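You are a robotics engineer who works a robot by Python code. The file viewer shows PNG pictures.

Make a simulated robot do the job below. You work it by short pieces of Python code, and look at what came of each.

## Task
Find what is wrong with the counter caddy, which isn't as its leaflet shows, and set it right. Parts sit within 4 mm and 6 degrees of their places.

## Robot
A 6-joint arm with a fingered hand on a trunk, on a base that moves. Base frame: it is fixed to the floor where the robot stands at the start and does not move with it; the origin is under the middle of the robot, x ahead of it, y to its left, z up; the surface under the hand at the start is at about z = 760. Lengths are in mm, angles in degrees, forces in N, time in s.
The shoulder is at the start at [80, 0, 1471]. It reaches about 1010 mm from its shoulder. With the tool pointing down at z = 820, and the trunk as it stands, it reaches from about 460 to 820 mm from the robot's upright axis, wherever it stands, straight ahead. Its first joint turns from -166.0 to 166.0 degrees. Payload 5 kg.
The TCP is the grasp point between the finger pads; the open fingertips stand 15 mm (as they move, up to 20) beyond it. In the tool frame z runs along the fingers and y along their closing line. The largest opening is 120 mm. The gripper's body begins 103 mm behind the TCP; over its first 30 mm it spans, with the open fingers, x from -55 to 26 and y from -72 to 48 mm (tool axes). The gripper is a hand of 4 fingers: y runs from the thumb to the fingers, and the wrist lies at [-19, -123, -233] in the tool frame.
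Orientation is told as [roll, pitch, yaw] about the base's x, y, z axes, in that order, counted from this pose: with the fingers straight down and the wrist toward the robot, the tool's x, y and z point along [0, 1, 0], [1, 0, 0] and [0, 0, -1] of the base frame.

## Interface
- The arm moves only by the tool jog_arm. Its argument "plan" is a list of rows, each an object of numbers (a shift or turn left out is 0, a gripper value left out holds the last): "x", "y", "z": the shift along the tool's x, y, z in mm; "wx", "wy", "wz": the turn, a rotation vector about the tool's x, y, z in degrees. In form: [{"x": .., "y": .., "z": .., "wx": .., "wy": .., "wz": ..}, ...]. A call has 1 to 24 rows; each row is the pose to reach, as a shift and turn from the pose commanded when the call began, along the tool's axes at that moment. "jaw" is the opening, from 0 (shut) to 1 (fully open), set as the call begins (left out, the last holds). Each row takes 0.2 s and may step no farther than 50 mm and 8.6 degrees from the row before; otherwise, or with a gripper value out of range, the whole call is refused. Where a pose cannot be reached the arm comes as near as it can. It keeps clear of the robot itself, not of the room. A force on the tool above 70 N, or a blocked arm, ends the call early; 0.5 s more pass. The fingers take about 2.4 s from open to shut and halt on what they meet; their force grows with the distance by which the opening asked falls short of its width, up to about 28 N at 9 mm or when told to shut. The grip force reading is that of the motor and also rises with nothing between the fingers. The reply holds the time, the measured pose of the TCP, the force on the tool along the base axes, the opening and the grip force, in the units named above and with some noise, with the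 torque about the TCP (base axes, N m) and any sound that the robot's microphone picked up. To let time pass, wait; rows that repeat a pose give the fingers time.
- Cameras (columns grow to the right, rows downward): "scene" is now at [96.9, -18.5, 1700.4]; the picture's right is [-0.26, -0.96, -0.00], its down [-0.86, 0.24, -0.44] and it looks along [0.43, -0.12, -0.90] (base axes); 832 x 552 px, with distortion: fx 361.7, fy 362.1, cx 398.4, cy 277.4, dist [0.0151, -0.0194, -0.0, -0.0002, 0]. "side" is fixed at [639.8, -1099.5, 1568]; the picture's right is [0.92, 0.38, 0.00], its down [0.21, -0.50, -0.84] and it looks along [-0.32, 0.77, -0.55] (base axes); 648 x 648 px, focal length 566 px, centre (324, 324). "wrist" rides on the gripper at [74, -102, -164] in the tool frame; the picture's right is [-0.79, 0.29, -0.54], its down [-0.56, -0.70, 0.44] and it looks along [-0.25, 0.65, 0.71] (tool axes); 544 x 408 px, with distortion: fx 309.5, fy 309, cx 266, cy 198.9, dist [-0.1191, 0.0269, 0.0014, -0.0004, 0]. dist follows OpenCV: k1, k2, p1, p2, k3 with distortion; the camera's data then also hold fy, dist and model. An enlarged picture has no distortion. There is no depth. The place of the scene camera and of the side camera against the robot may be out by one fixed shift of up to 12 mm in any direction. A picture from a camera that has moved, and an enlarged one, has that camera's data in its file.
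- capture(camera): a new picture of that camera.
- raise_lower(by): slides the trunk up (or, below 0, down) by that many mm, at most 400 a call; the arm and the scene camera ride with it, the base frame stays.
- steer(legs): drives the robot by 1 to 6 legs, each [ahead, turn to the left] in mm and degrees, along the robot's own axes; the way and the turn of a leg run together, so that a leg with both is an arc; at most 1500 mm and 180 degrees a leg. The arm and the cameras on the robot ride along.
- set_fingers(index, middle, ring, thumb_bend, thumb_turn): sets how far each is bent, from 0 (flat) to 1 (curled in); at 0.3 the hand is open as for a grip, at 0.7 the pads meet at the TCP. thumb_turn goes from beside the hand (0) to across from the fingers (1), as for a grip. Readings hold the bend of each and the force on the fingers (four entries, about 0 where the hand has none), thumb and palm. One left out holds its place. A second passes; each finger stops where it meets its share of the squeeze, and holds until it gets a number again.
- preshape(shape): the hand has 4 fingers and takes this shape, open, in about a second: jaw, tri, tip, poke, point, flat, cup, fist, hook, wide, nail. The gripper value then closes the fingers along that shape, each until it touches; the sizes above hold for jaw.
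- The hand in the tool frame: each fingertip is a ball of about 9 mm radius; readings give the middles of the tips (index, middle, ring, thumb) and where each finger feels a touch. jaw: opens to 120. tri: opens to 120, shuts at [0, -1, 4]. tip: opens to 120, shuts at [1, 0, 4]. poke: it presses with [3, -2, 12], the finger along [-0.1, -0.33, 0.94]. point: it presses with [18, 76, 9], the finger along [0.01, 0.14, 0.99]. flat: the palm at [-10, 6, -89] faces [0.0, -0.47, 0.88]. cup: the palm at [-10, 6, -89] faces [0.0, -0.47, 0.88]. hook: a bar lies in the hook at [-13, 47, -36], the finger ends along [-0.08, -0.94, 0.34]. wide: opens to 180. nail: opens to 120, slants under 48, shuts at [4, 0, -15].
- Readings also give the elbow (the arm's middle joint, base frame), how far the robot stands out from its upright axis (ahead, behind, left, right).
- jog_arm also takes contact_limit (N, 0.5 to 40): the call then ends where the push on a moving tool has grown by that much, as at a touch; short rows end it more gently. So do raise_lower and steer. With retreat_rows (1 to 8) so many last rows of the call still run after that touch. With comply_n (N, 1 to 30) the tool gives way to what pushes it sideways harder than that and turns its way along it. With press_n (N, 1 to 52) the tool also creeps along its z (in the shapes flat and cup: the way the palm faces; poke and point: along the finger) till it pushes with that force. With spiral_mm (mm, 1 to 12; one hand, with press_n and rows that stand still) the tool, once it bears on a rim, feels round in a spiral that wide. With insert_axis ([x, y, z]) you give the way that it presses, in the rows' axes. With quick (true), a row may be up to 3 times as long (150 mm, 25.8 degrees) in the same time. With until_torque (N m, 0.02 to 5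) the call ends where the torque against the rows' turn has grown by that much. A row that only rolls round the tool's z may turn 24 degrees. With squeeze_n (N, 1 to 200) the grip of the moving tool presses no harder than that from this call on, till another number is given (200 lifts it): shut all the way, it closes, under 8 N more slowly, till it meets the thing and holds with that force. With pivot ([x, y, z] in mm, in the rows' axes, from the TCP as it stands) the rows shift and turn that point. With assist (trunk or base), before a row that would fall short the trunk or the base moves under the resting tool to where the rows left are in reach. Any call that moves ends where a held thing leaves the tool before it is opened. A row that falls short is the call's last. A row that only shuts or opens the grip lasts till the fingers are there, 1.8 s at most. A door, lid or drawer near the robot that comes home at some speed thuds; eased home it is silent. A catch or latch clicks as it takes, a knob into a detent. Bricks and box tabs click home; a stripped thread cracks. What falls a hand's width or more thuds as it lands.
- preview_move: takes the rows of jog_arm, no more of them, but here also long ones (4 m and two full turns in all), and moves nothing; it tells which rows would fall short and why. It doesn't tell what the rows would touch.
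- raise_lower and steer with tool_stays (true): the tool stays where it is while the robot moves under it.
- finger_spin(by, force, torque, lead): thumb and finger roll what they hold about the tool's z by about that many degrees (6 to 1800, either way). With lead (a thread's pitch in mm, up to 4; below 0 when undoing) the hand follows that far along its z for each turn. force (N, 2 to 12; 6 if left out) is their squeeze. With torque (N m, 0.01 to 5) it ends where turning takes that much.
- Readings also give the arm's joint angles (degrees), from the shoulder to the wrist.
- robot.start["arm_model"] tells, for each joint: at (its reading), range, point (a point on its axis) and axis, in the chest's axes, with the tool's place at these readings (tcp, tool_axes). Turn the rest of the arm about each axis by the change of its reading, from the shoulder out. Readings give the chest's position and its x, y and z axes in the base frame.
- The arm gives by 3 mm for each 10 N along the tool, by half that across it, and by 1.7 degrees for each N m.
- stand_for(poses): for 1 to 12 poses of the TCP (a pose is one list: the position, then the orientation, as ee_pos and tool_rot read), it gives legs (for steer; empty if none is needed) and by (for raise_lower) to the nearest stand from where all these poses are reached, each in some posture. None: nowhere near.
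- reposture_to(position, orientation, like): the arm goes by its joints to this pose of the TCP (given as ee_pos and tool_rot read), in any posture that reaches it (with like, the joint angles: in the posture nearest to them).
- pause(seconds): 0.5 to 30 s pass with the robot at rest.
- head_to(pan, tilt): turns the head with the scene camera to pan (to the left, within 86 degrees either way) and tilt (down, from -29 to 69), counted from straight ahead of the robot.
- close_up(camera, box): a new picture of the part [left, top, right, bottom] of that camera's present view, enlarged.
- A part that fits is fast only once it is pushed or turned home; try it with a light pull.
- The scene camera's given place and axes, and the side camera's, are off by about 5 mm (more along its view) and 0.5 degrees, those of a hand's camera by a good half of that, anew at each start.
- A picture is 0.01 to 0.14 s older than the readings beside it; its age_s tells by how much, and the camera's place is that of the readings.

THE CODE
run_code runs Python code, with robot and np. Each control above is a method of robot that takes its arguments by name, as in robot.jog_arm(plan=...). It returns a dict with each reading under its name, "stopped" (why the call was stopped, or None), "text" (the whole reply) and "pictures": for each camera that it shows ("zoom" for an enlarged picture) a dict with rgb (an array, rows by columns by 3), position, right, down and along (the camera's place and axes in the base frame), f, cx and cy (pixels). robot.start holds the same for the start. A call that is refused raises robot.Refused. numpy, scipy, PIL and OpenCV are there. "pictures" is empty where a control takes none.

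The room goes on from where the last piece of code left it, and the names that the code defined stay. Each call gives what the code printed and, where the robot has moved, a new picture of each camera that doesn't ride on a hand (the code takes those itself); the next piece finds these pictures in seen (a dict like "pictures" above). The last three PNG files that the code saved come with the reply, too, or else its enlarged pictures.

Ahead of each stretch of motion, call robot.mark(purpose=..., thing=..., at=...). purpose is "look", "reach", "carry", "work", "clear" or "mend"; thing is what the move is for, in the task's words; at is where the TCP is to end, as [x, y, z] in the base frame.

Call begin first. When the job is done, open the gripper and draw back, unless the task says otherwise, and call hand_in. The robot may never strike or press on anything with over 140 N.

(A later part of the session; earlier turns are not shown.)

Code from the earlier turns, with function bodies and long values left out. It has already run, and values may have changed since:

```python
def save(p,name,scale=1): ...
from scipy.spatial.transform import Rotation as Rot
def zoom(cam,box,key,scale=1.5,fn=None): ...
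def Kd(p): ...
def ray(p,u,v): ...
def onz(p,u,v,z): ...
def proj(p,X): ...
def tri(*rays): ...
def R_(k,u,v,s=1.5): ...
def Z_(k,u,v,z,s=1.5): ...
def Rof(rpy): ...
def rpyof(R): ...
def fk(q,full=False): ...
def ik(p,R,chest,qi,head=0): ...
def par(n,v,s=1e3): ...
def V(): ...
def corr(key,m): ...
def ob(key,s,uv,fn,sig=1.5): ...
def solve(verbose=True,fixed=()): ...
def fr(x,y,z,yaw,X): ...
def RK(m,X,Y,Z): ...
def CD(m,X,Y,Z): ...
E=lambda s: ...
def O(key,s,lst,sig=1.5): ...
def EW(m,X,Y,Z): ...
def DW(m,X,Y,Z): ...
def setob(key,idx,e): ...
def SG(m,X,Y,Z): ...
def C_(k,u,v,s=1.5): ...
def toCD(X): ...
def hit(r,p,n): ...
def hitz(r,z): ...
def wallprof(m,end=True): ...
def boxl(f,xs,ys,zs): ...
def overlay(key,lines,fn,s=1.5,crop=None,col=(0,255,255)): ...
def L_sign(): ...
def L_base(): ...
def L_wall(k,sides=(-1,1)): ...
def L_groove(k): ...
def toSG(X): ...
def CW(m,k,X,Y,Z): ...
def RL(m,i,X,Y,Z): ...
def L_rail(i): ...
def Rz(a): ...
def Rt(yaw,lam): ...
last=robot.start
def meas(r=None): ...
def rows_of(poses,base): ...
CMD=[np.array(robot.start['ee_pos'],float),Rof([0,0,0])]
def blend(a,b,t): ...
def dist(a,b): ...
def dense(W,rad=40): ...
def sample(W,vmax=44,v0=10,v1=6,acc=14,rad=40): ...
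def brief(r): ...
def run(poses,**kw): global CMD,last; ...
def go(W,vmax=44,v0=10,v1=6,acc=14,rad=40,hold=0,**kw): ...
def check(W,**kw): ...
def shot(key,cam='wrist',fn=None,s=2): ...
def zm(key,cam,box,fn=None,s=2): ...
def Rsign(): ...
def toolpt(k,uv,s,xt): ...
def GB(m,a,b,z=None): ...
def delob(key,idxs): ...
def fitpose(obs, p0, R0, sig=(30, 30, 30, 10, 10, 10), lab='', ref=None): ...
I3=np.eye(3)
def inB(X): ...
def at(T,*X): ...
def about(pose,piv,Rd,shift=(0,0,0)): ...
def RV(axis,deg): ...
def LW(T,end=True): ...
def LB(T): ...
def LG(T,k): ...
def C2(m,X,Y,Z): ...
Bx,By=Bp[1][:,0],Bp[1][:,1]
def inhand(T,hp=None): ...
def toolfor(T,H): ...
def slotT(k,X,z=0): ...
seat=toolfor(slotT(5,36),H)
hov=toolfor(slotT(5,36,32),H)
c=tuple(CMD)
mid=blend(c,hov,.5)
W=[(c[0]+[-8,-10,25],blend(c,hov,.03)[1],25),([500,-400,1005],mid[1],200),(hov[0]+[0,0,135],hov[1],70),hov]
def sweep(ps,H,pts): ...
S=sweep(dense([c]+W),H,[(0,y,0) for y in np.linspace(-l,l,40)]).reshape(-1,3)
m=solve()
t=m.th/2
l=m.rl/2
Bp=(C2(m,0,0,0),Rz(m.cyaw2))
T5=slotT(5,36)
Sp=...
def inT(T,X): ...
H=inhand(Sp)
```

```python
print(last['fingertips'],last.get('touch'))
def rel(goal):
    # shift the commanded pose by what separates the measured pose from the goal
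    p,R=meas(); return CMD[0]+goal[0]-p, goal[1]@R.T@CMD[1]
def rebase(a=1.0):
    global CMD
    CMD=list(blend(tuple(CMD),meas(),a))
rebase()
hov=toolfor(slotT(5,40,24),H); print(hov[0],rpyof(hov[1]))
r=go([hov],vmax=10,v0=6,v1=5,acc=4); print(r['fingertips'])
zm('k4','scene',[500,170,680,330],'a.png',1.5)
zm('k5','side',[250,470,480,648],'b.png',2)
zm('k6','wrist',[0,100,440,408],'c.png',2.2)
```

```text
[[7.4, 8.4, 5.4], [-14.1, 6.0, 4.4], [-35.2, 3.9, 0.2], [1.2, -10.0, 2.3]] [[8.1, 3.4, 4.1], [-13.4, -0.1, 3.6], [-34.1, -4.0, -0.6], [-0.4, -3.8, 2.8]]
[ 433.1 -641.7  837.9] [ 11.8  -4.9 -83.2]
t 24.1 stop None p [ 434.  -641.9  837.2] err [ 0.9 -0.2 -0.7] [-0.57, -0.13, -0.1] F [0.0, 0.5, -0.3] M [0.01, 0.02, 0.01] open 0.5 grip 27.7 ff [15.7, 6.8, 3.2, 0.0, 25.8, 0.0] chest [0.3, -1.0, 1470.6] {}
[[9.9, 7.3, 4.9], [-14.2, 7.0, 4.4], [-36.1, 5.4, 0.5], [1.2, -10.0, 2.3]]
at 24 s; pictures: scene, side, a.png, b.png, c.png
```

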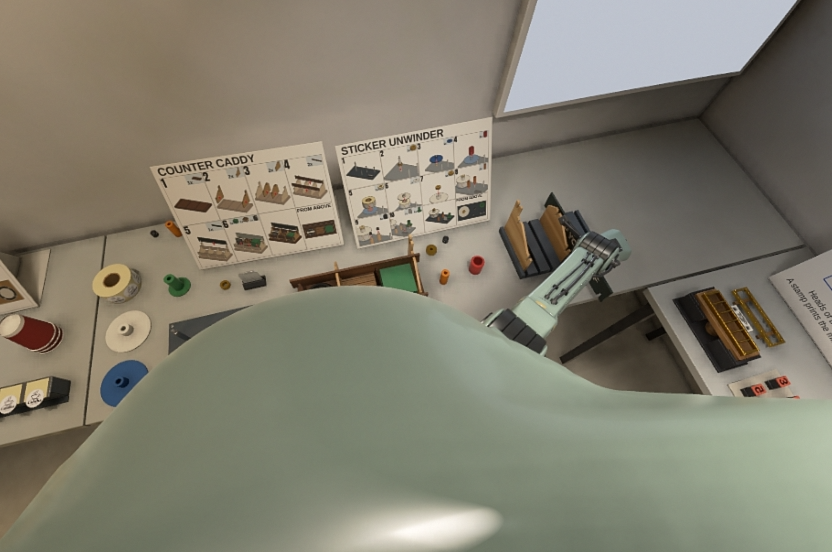

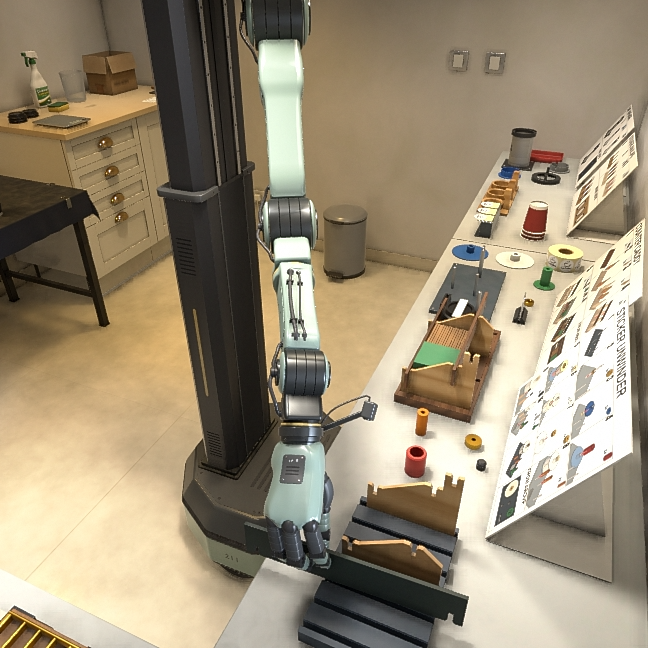

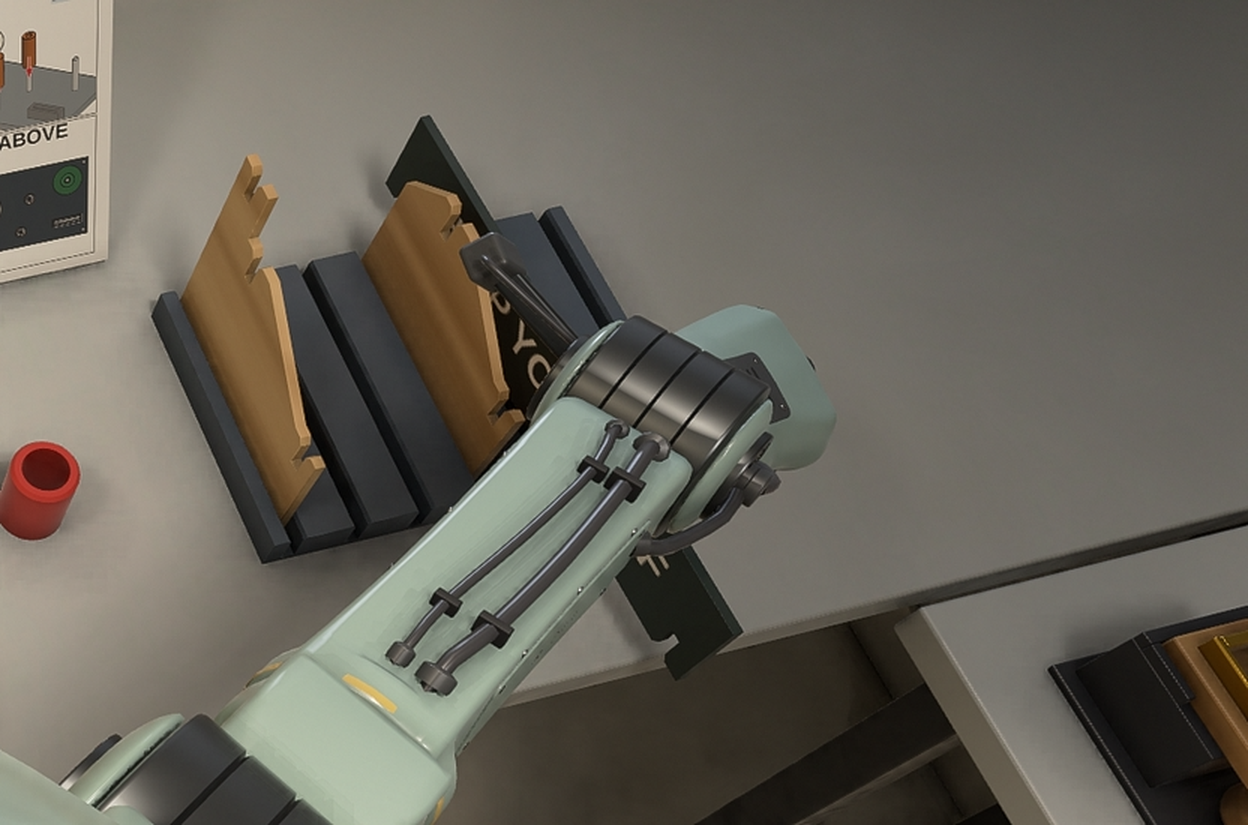

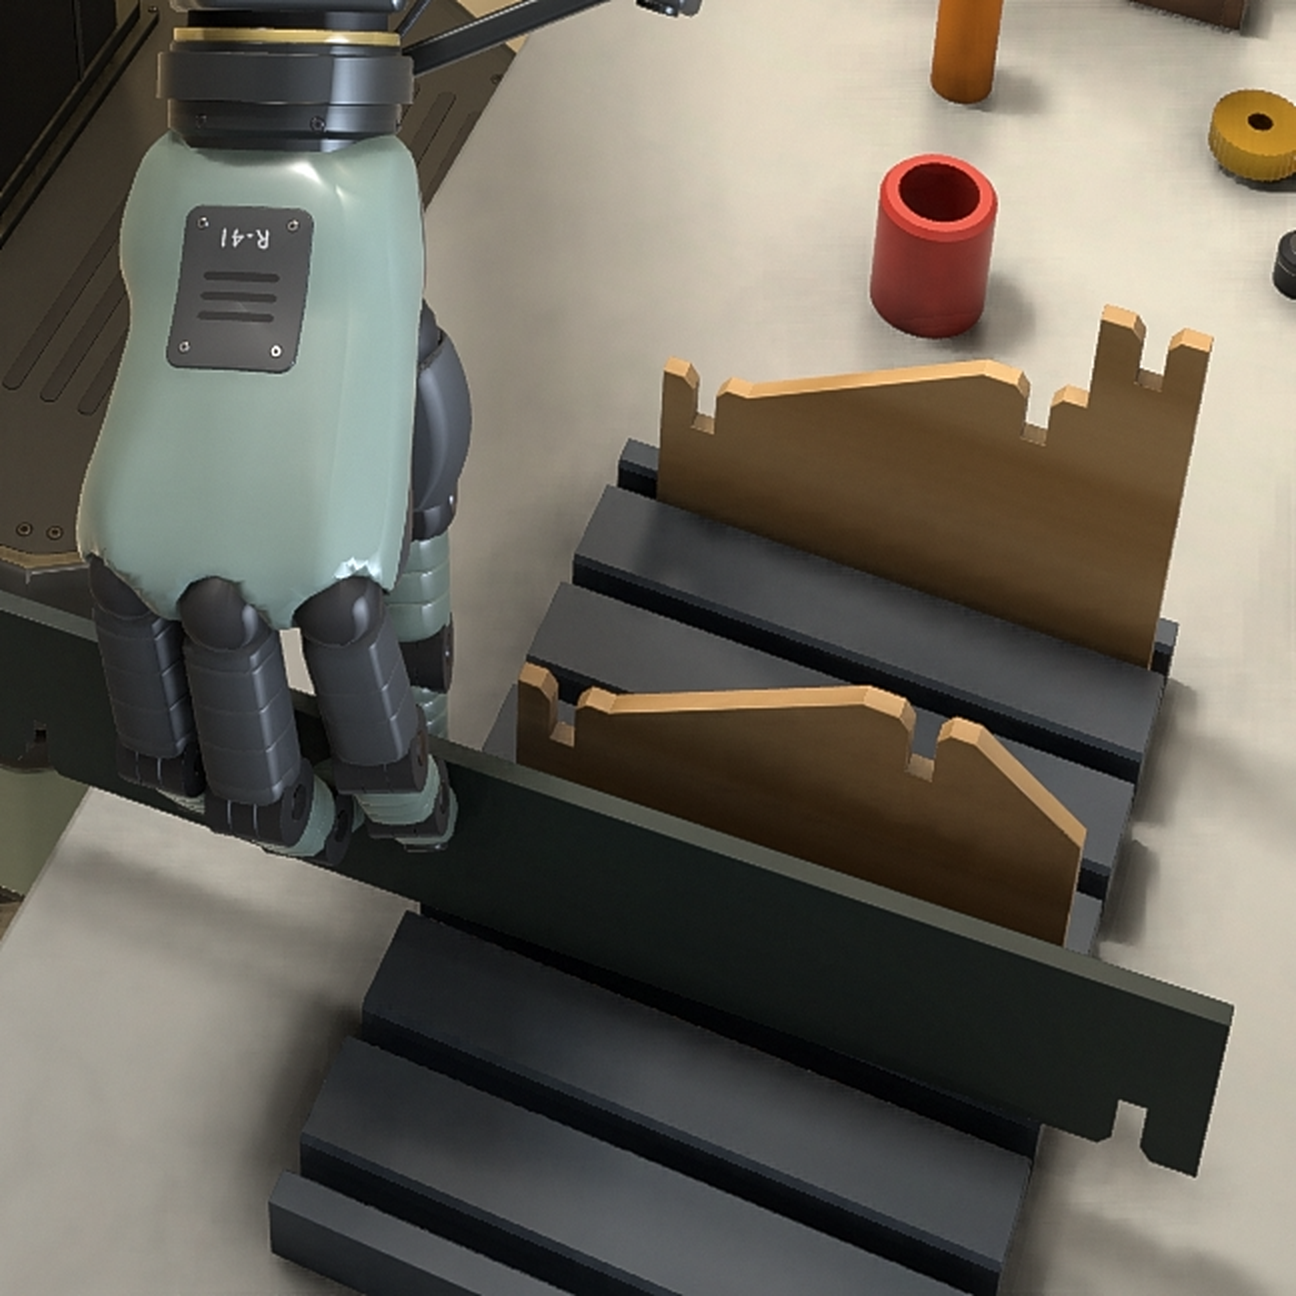

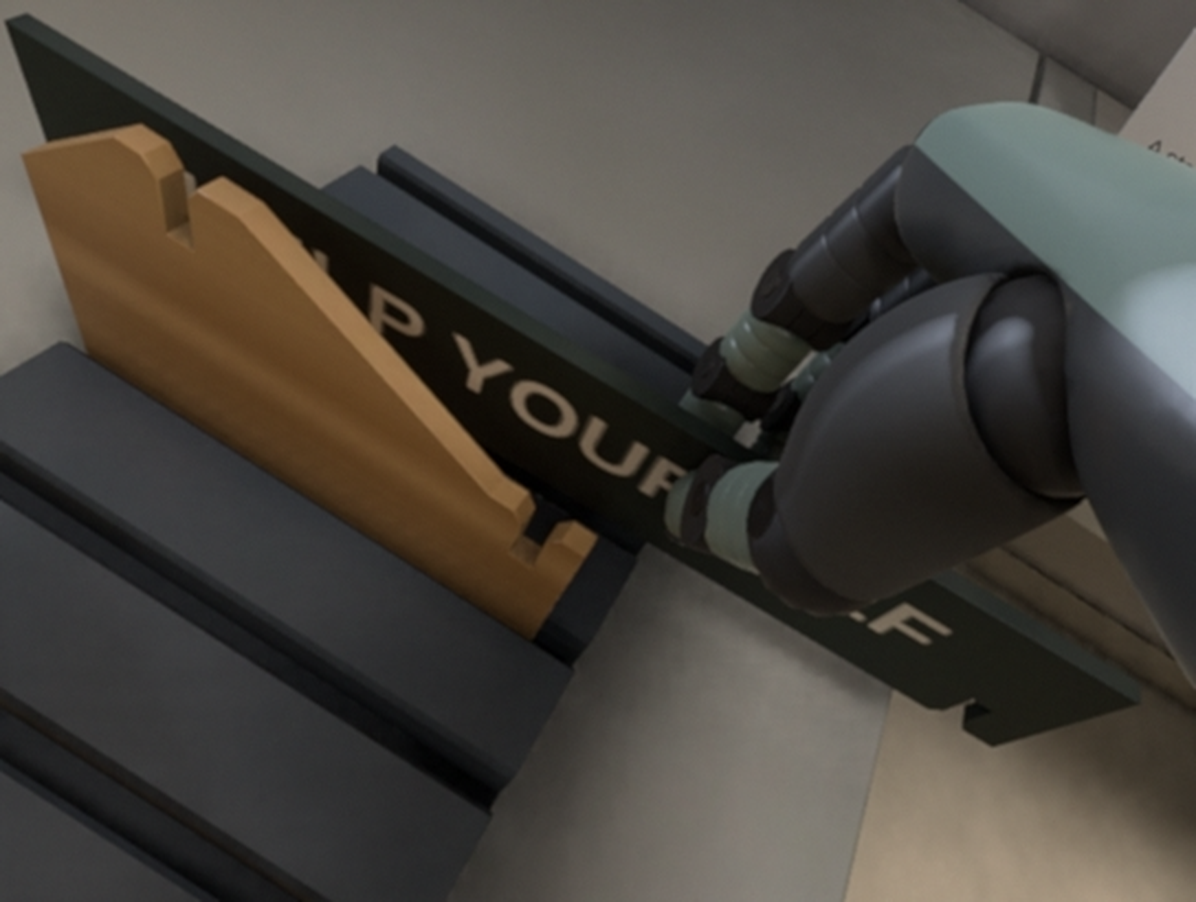

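```python
Sp=fitpose([('k4',1.5,(421,118),(-t,l,m.sh_)),('k4',1.5,(429,116),(t,l,m.sh_)),('k4',1.5,(385,185),(-t,l,0)),('k4',1.5,(736,637),(-t,-l,m.sh_)),('k4',1.5,(743,634),(t,-l,m.sh_)),('k4',1.5,(676,680),(-t,-l,0)),
 ('k5',2,(1229,1025),(t,l,m.sh_)),('k5',2,(1234,1005),(-t,l,m.sh_)),('k5',2,(1195,1177),(t,l,0)),('k5',2,(1118,1099),(t,1.5*m.sp-m.nw/2,m.nd)),('k5',2,(1147,1108),(t,1.5*m.sp+m.nw/2,m.nd)),
 ('k6',2.2,(5,21),(-t,l,m.sh_),3),('k6',2.2,(26,15),(t,l,m.sh_),3),('k6',2.2,(1139,704),(-t,-l,m.sh_),3),('k6',2.2,(992,745),(-t,-l,0),3)],*slotT(5,36,30),lab='sign',ref=T5[1])
print('bottom edge in slot frame',[inT(T5,at(Sp,0,y,0)) for y in (-l,-36,0,132,l)],'rack top',m.rH-m.rf)
H=inhand(Sp); print('in hand',H[0],Rot.from_matrix(Rt(0,7)@H[1]).as_euler('xyz',degrees=True),'TCP in sign',-H[1].T@H[0])
```

```text
sign p [ 479.1 -641.1  790. ] rot xyz [-1.97, -0.07, 2.25] sd [0.19, 0.44, 0.43, 0.45, 0.15, 0.11] res [0.6, 1.2, 1.4, 0.6, 1.3, 1.1, 0.6, 0.5, 0.2, 0.3, 0.8, 1.9, 1.1, 0.6, 1.0]
bottom edge in slot frame [array([   7.4, -163.9,   23.8]), array([  2.2, -32.4,  24. ]), array([ 0.8,  3.6, 24.1]), array([ -4.4, 135.5,  24.3]), array([ -5.7, 171.1,  24.4])] rack top 18.10461953494331
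in hand [34.1 -0.1 55.6] [-5.3  3.  -5.7] TCP in sign [  1.5 -45.   47.2]
at 24 s; pictures: none, as the robot has not moved
```

```python
def slotP(k,X,z,pitch=0):
    p,R=slotT(k,X,0); f=RK(m,0,-(k-1)*m.rp,m.rf)
    return about((p,R),f,RV(R[:,0],pitch),[0,0,z])
rebase(.5)
W=[rel(toolfor(slotP(5,40,21,2.5),H))+(3,),rel(toolfor(slotP(5,40,8,3),H))+(4,),rel(toolfor(slotP(5,40,-0.5,0),H))]
print([x[0] for x in W], at(slotP(5,40,21,2.5),0,132,0))
r=go(W,vmax=7,v0=6,v1=3,acc=3,hold=2,contact_limit=6); print(r.get('mean force'))
zm('k7','side',[240,470,480,648],'b.png',2)
```

```text
[array([ 432. , -640.8,  834.3]), array([ 431.5, -640.8,  821.2]), array([ 434. , -640.8,  813. ])] [ 611.3 -642.5  794.5]
t 26.4 stop None p [ 434.2 -642.5  814.3] err [ 0.2 -1.7  1.3] [-0.04, -0.25, -0.08] F [-0.5, 0.4, 0.5] M [-0.01, -0.06, -0.02] open 0.3 grip 27.8 ff [15.3, 6.0, 3.3, 0.0, 24.5, 0.0] chest [0.2, -0.5, 1470.6] {}
[-0.26, -0.22, 0.17]
at 26 s; pictures: scene, side, b.png
```

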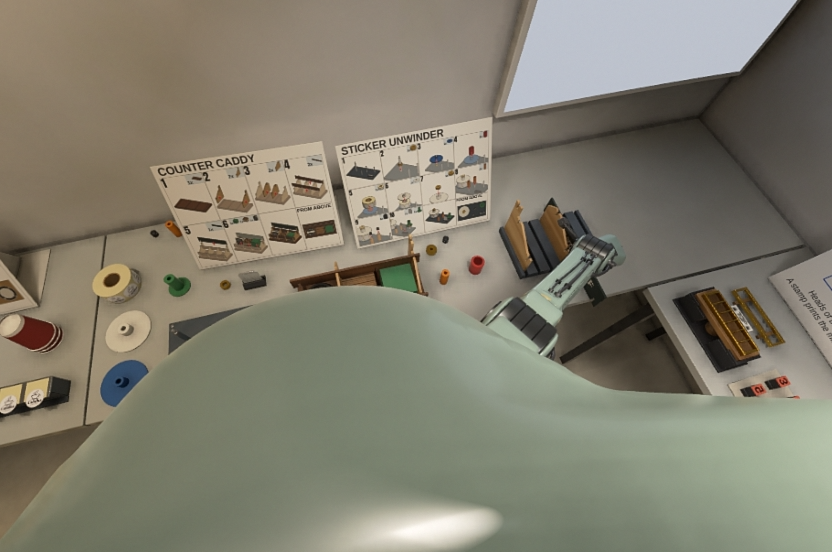

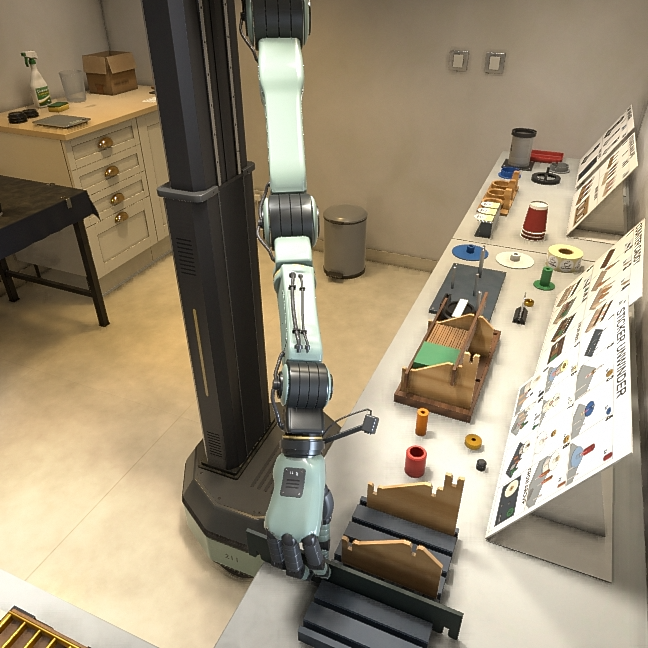

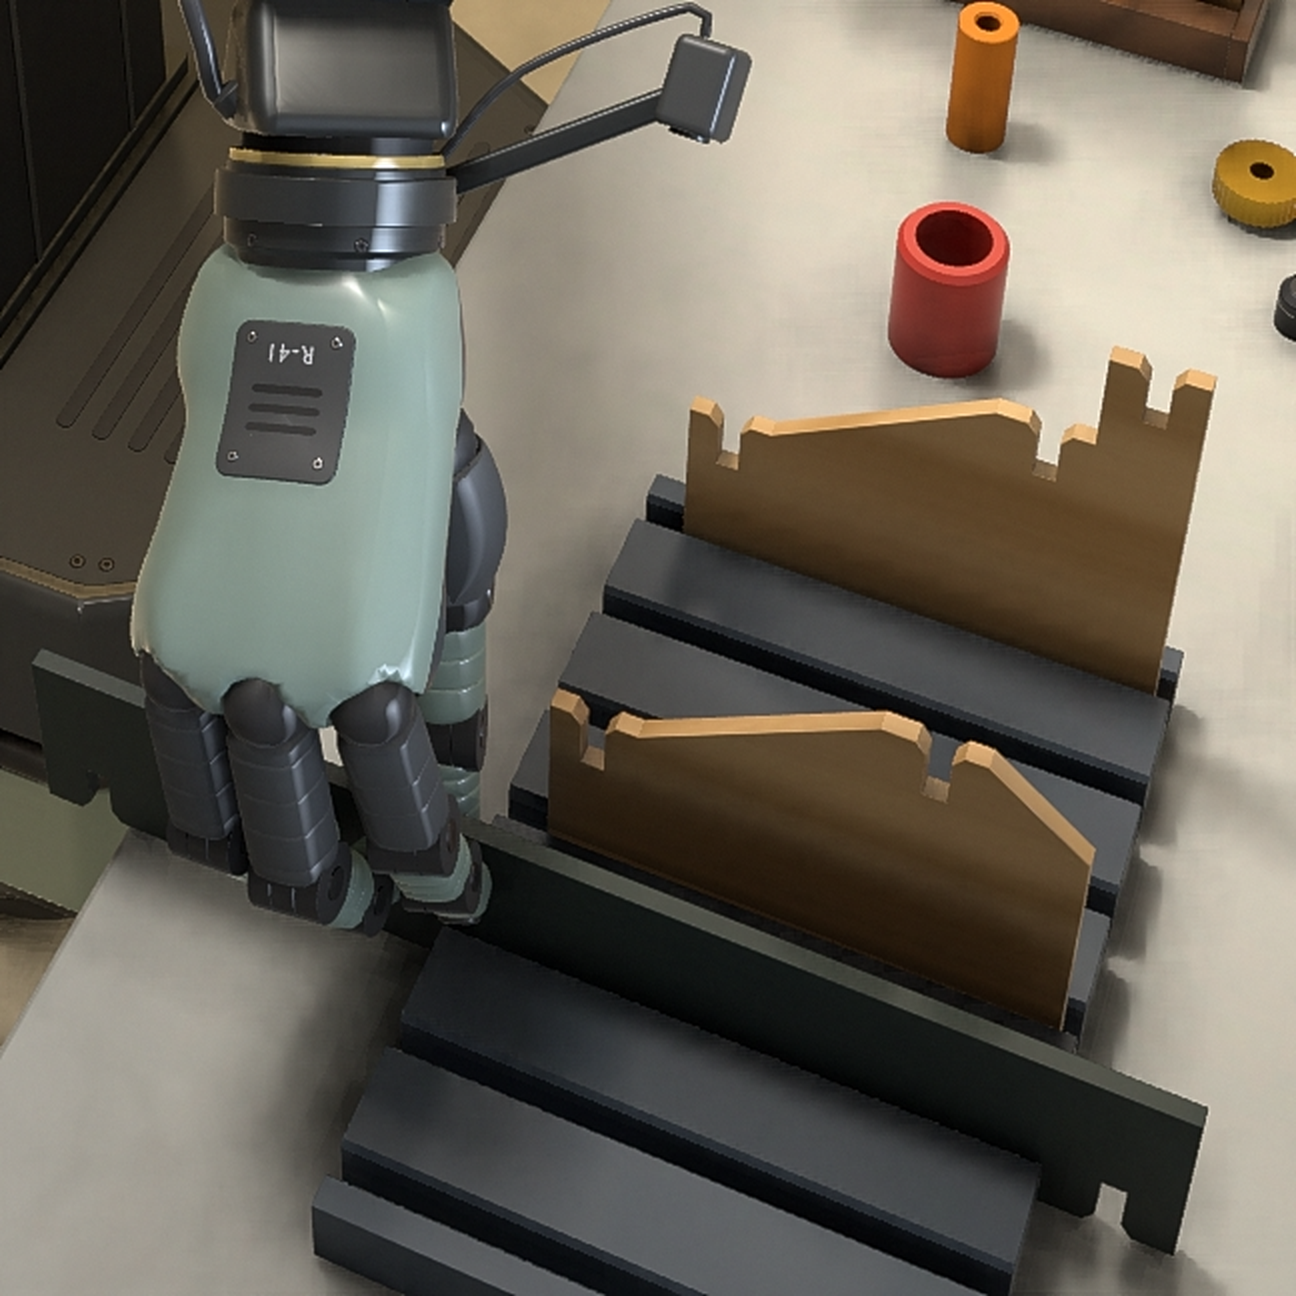

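```python
SIGN_GRIP=meas()
c=tuple(CMD)
robot.mark(purpose='clear',thing='sign of the counter caddy',at=(c[0]+[0,0,90]).tolist())
run([c],jaw=0.2)
def railT(i): return at(Bp,[m.n1,m.n2][i],0,[m.rz1,m.rz2][i]),Bp[1]
RT=railT(1)
Rg=RT[1]@Rt(0,2); pg=at(RT,1.2,-24,m.rh-6.5); pre=pg+[0,0,42]
up=(c[0]+[0,5,150],blend(c,(pre,Rg),.08)[1])
go([(c[0]+[0,0,50],c[1],30),up],v1=14)
r=robot.preshape(shape='tri'); last=r; print(r['text'])
robot.mark(purpose='reach',thing='back rail of the counter caddy',at=pg.tolist())
rebase(.5)
r=go([([505,-230,985],blend(c,(pre,Rg),.8)[1],150),(pre+[0,-10,40],Rg,40),(pre,Rg)],jaw=0.2); print(r['fingertips'])
zm('b1','side',[410,255,540,385],'a.png',2)
zm('b2','wrist',[0,150,400,408],'b.png',2.2)
zm('b3','scene',[490,180,650,310],'c.png',1.5)
```

```text
t 27.9 stop None p [ 434.2 -642.4  813.8] err [ 0.2 -1.6  0.8] [0.06, -0.24, 0.02] F [-0.4, 0.6, 1.6] M [0.01, 0.01, 0.02] open 26.0 grip 0.0 ff [0.0, 0.0, 0.0, 0.1, 0.0, 0.1] chest [0.4, -0.7, 1470.6] {}
t 29.6 stop None p [ 434.1 -634.3  963.4] err [0.1 1.5 0.4] [-0.0, -0.21, -0.16] F [-0.5, -0.1, -0.2] M [0.01, 0.01, 0.03] open 26.4 grip 0.0 ff [0.1, 0.0, 0.0, 0.1, 0.1, 0.0] chest [0.3, -0.5, 1470.6] {}
time: 30.5
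ee_pos: [434.6, -635.3, 963.6]
tool_rot: [11.3, -3.6, -79.0]
wrist_force: [0.3, 0.2, 0.4]
moment: [0.03, 0.01, 0.0]
opening: 113.8
grasp_force: 0.0
shape: tri
bend: [0.32, 0.31, 0.92, 0.33, 0.97]
finger forces: [0.0, 0.0, 0.0, 0.1, 0.0, 0.0]
fingertips: [[11.1, 67.1, 4.1], [-11.2, 67.1, 4.3], [-32.9, -8.0, -59.9], [1.2, -69.3, 2.5]]
joint angles: [62.7, 30.1, 0.0, 73.4, -2.2, -61.6, 20.1]
elbow: [188.8, -211.2, 1138.5]
trunk travel left (down, up): [-750.0, 90.0]
robot x, y, heading: [-4.5, 0.4, 0.3]
stands out: [471.0, 296.0, 338.0, 727.0]
chest position: [0.4, -0.7, 1470.6]
chest axes: [[1.0, 0.0, 0.0], [0.0, 1.0, 0.0002], [0.0, -0.0002, 1.0]]
head pan, tilt: [-15.4, 63.6]
t 34.7 stop None p [539.8 -50.1 920. ] err [ 1.9  0.1 -1. ] [-0.11, -0.2, -0.08] F [-0.9, 0.6, -0.3] M [0.02, -0.05, 0.0] open 23.6 grip 0.1 ff [0.0, 0.0, 0.0, 0.0, 0.0, 0.0] chest [0.3, -0.3, 1470.6] {}
[[11.2, 20.5, 5.3], [-11.4, 21.0, 4.8], [-32.6, -7.6, -65.0], [0.0, -23.0, 4.5]]
at 35 s; pictures: scene, side, a.png, b.png, c.png
```

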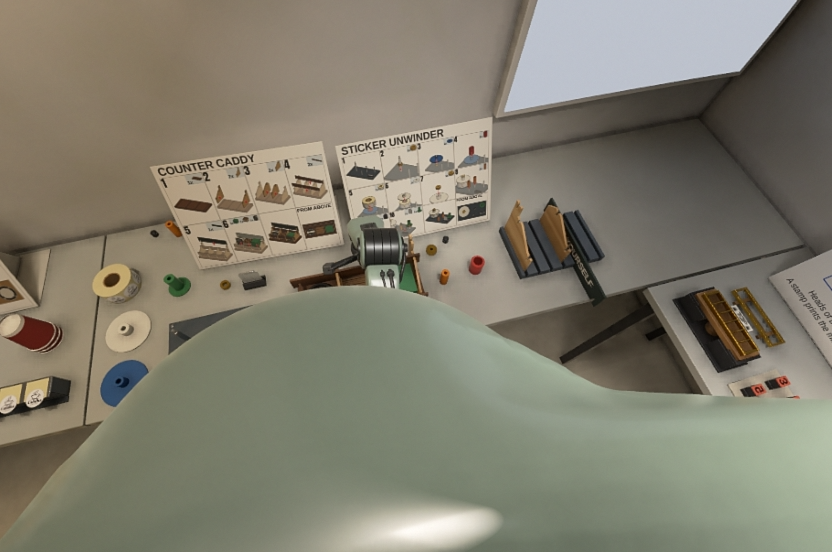

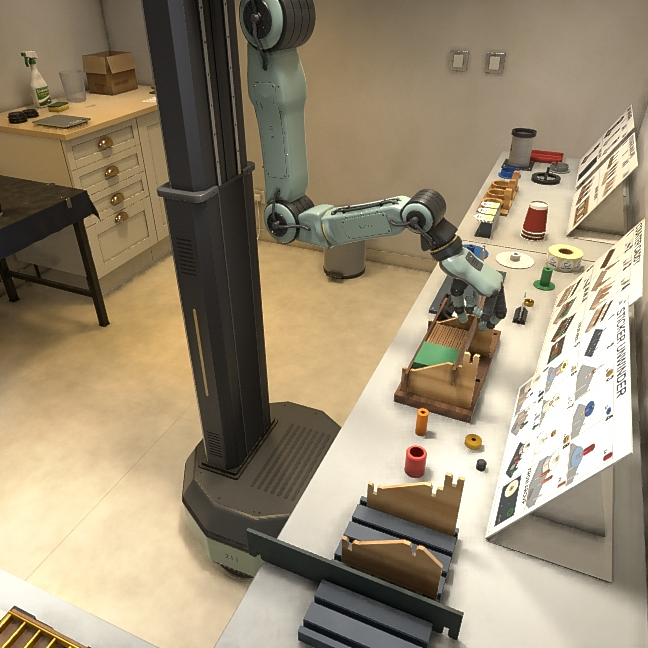

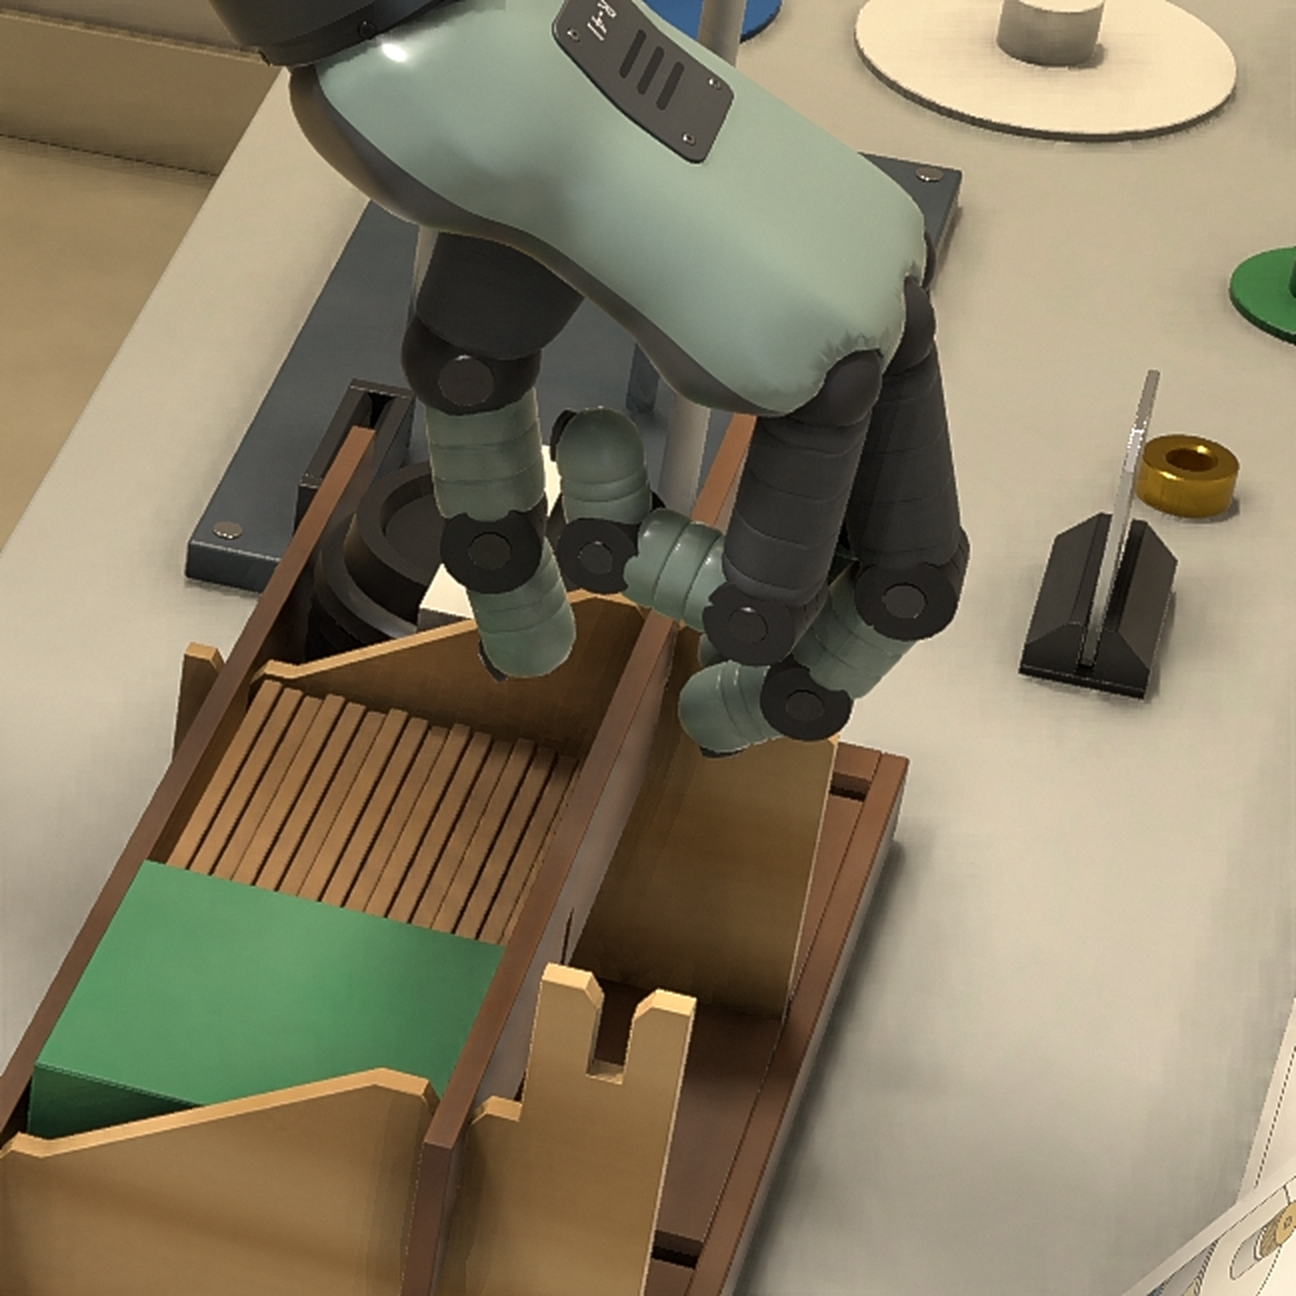

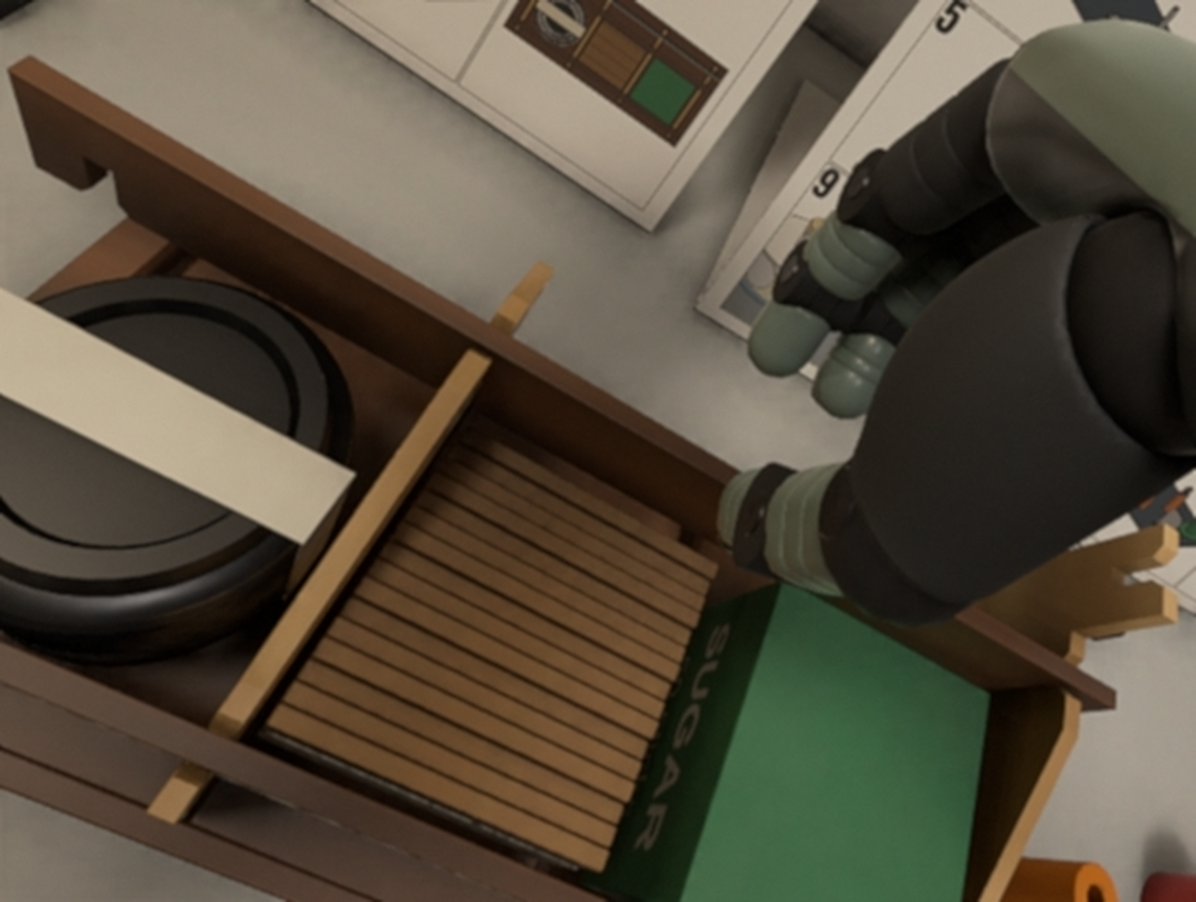

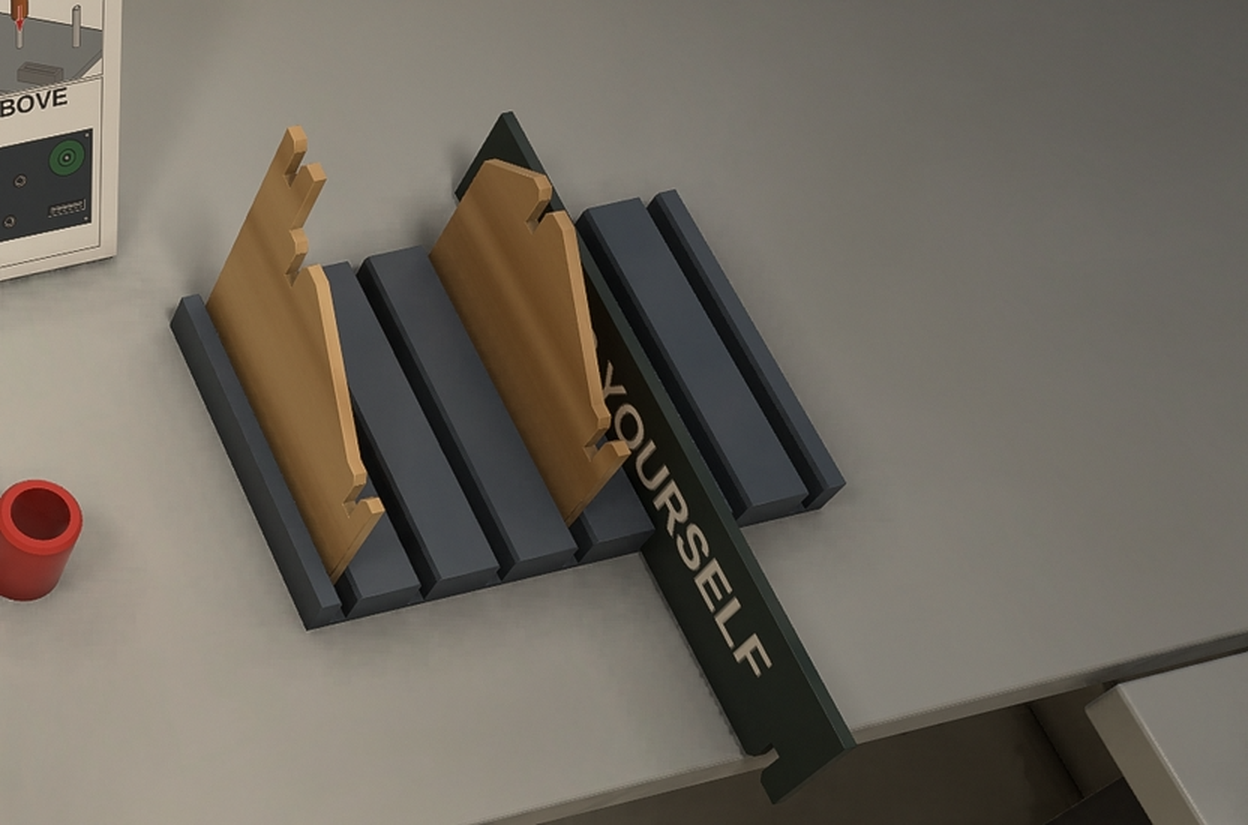

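```python
RT=railT(1)
R2p=fitpose([('b2',2.2,(8,70),(-t,l,m.rh)),('b2',2.2,(31,56),(t,l,m.rh)),('b2',2.2,(35,164),(-t,l,0)),('b2',2.2,(1114,709),(-t,-l,m.rh)),('b2',2.2,(1116,689),(t,-l,m.rh)),('b1',2,(425,1142),(-t,-l,m.rh)),('b1',2,(451,1148),(t,-l,m.rh))],*RT,sig=(2,3,1,.3,2,.5),lab='back rail',ref=RT[1])
print('offset',inT(RT,R2p[0]), 'top', inT(RT,at(R2p,0,-24,m.rh)))
p,R=meas()
for nm,tp in [('thumb',[0,-23,4.5]),('mid',[-11.4,21,4.8])]: print(nm,(proj(corr('b1',m),p+R@np.array(tp))[0]+.5)*2-.5)
```

```text
back rail p [538.1 -24.8 846.1] rot xyz [0.52, -0.43, 0.31] sd [0.49, 0.32, 0.43, 0.12, 0.75, 0.09] res [0.1, 0.2, 0.9, 2.1, 2.8, 1.0, 1.9]
offset [ 0.5  1.4 -0.1] top [  0.3 -22.9  39. ]
thumb [522.7 631. ]
mid [717.5 705.8]
at 35 s; pictures: none, as the robot has not moved
```

```python
rebase(1)
Rg=Rz(m.cyaw2+.15)@Rt(0,1); pg=at(RT,0.8,-23,m.rh-6.5)
robot.mark(purpose='reach',thing='back rail of the counter caddy',at=pg.tolist())
go([(pg,Rg)],vmax=16,acc=6,v1=4)
r=run([tuple(CMD)]*3,jaw=0,squeeze_n=14); print(r.get('mean force'),r['fingertips'],r.get('touch'))
```

```text
t 35.9 stop None p [537.9 -49.9 878.9] err [ 0.3 -0.7 -0.1] [0.01, 0.3, -0.13] F [-1.1, 0.4, -0.2] M [-0.03, 0.01, -0.03] open 23.6 grip 0.0 ff [0.0, 0.0, 0.0, 0.1, 0.0, 0.0] chest [0.3, -0.4, 1470.6] {}
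t 38.0 stop None p [538.  -49.9 879.2] err [ 0.4 -0.7  0.2] [0.01, 0.2, -0.13] F [-1.1, -0.1, 0.1] M [0.01, -0.01, -0.01] open 0.0 grip 14.0 ff [7.0, 6.9, 0.1, 0.1, 13.9, 0.1] chest [0.4, -0.4, 1470.6] {}
[0.05, -0.11, 0.18] [[10.3, 8.9, 4.8], [-11.3, 9.5, 4.8], [-33.0, -7.0, -75.4], [-0.6, -9.7, 4.2]] [[10.7, 2.9, 5.2], [-11.1, 3.0, 4.1], None, [-0.6, -3.3, 3.3]]
at 38 s; pictures: scene, side
```

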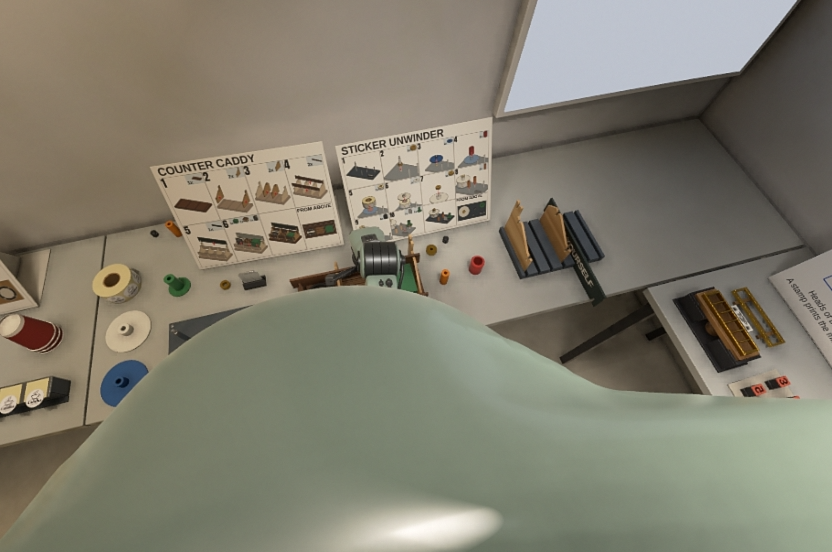

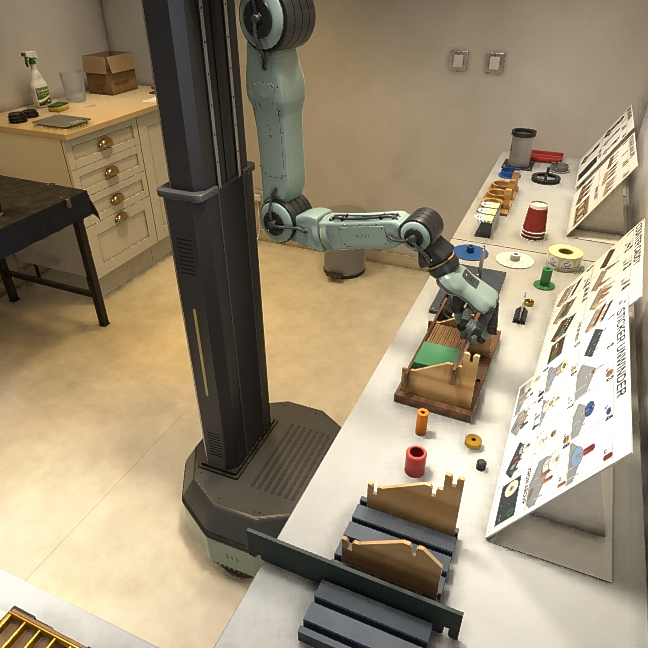

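```python
BACK_GRIP=meas(); BACK_CMD=tuple(CMD)
c=tuple(CMD)
robot.mark(purpose='carry',thing='back rail of the counter caddy',at=(c[0]+[0,0,60]).tolist())
r=go([(c[0]+[0,0,11],RV(Bx,.5)@c[1])],vmax=4,v0=3,v1=4,acc=2,hold=2); print(r.get('mean force'))
zm('b4','side',[388,295,523,430])
Bx,By=Bp[1][:,0],Bp[1][:,1]
def wallT(k): return at(Bp,0,(1.5-k)*m.sp,m.bf),Bp[1]
def LWk(k): return [[at(wallT(k),x,-t,z) for x,z in wallprof(m,k in(0,3))]]
overlay('b4',LWk(1)+LWk(3),'a.png',2)
```

```text
t 39.1 stop None p [538.  -49.  890.7] err [0.4 0.2 0.7] [0.0, 0.0, -0.13] F [0.1, 0.0, -0.1] M [-0.04, 0.01, -0.01] open 0.0 grip 14.4 ff [6.9, 6.9, 0.1, 0.0, 13.8, 0.1] chest [0.4, -0.4, 1470.6] {}
[-0.11, -0.09, -0.38]
at 39 s; pictures: scene, side, a.png
```

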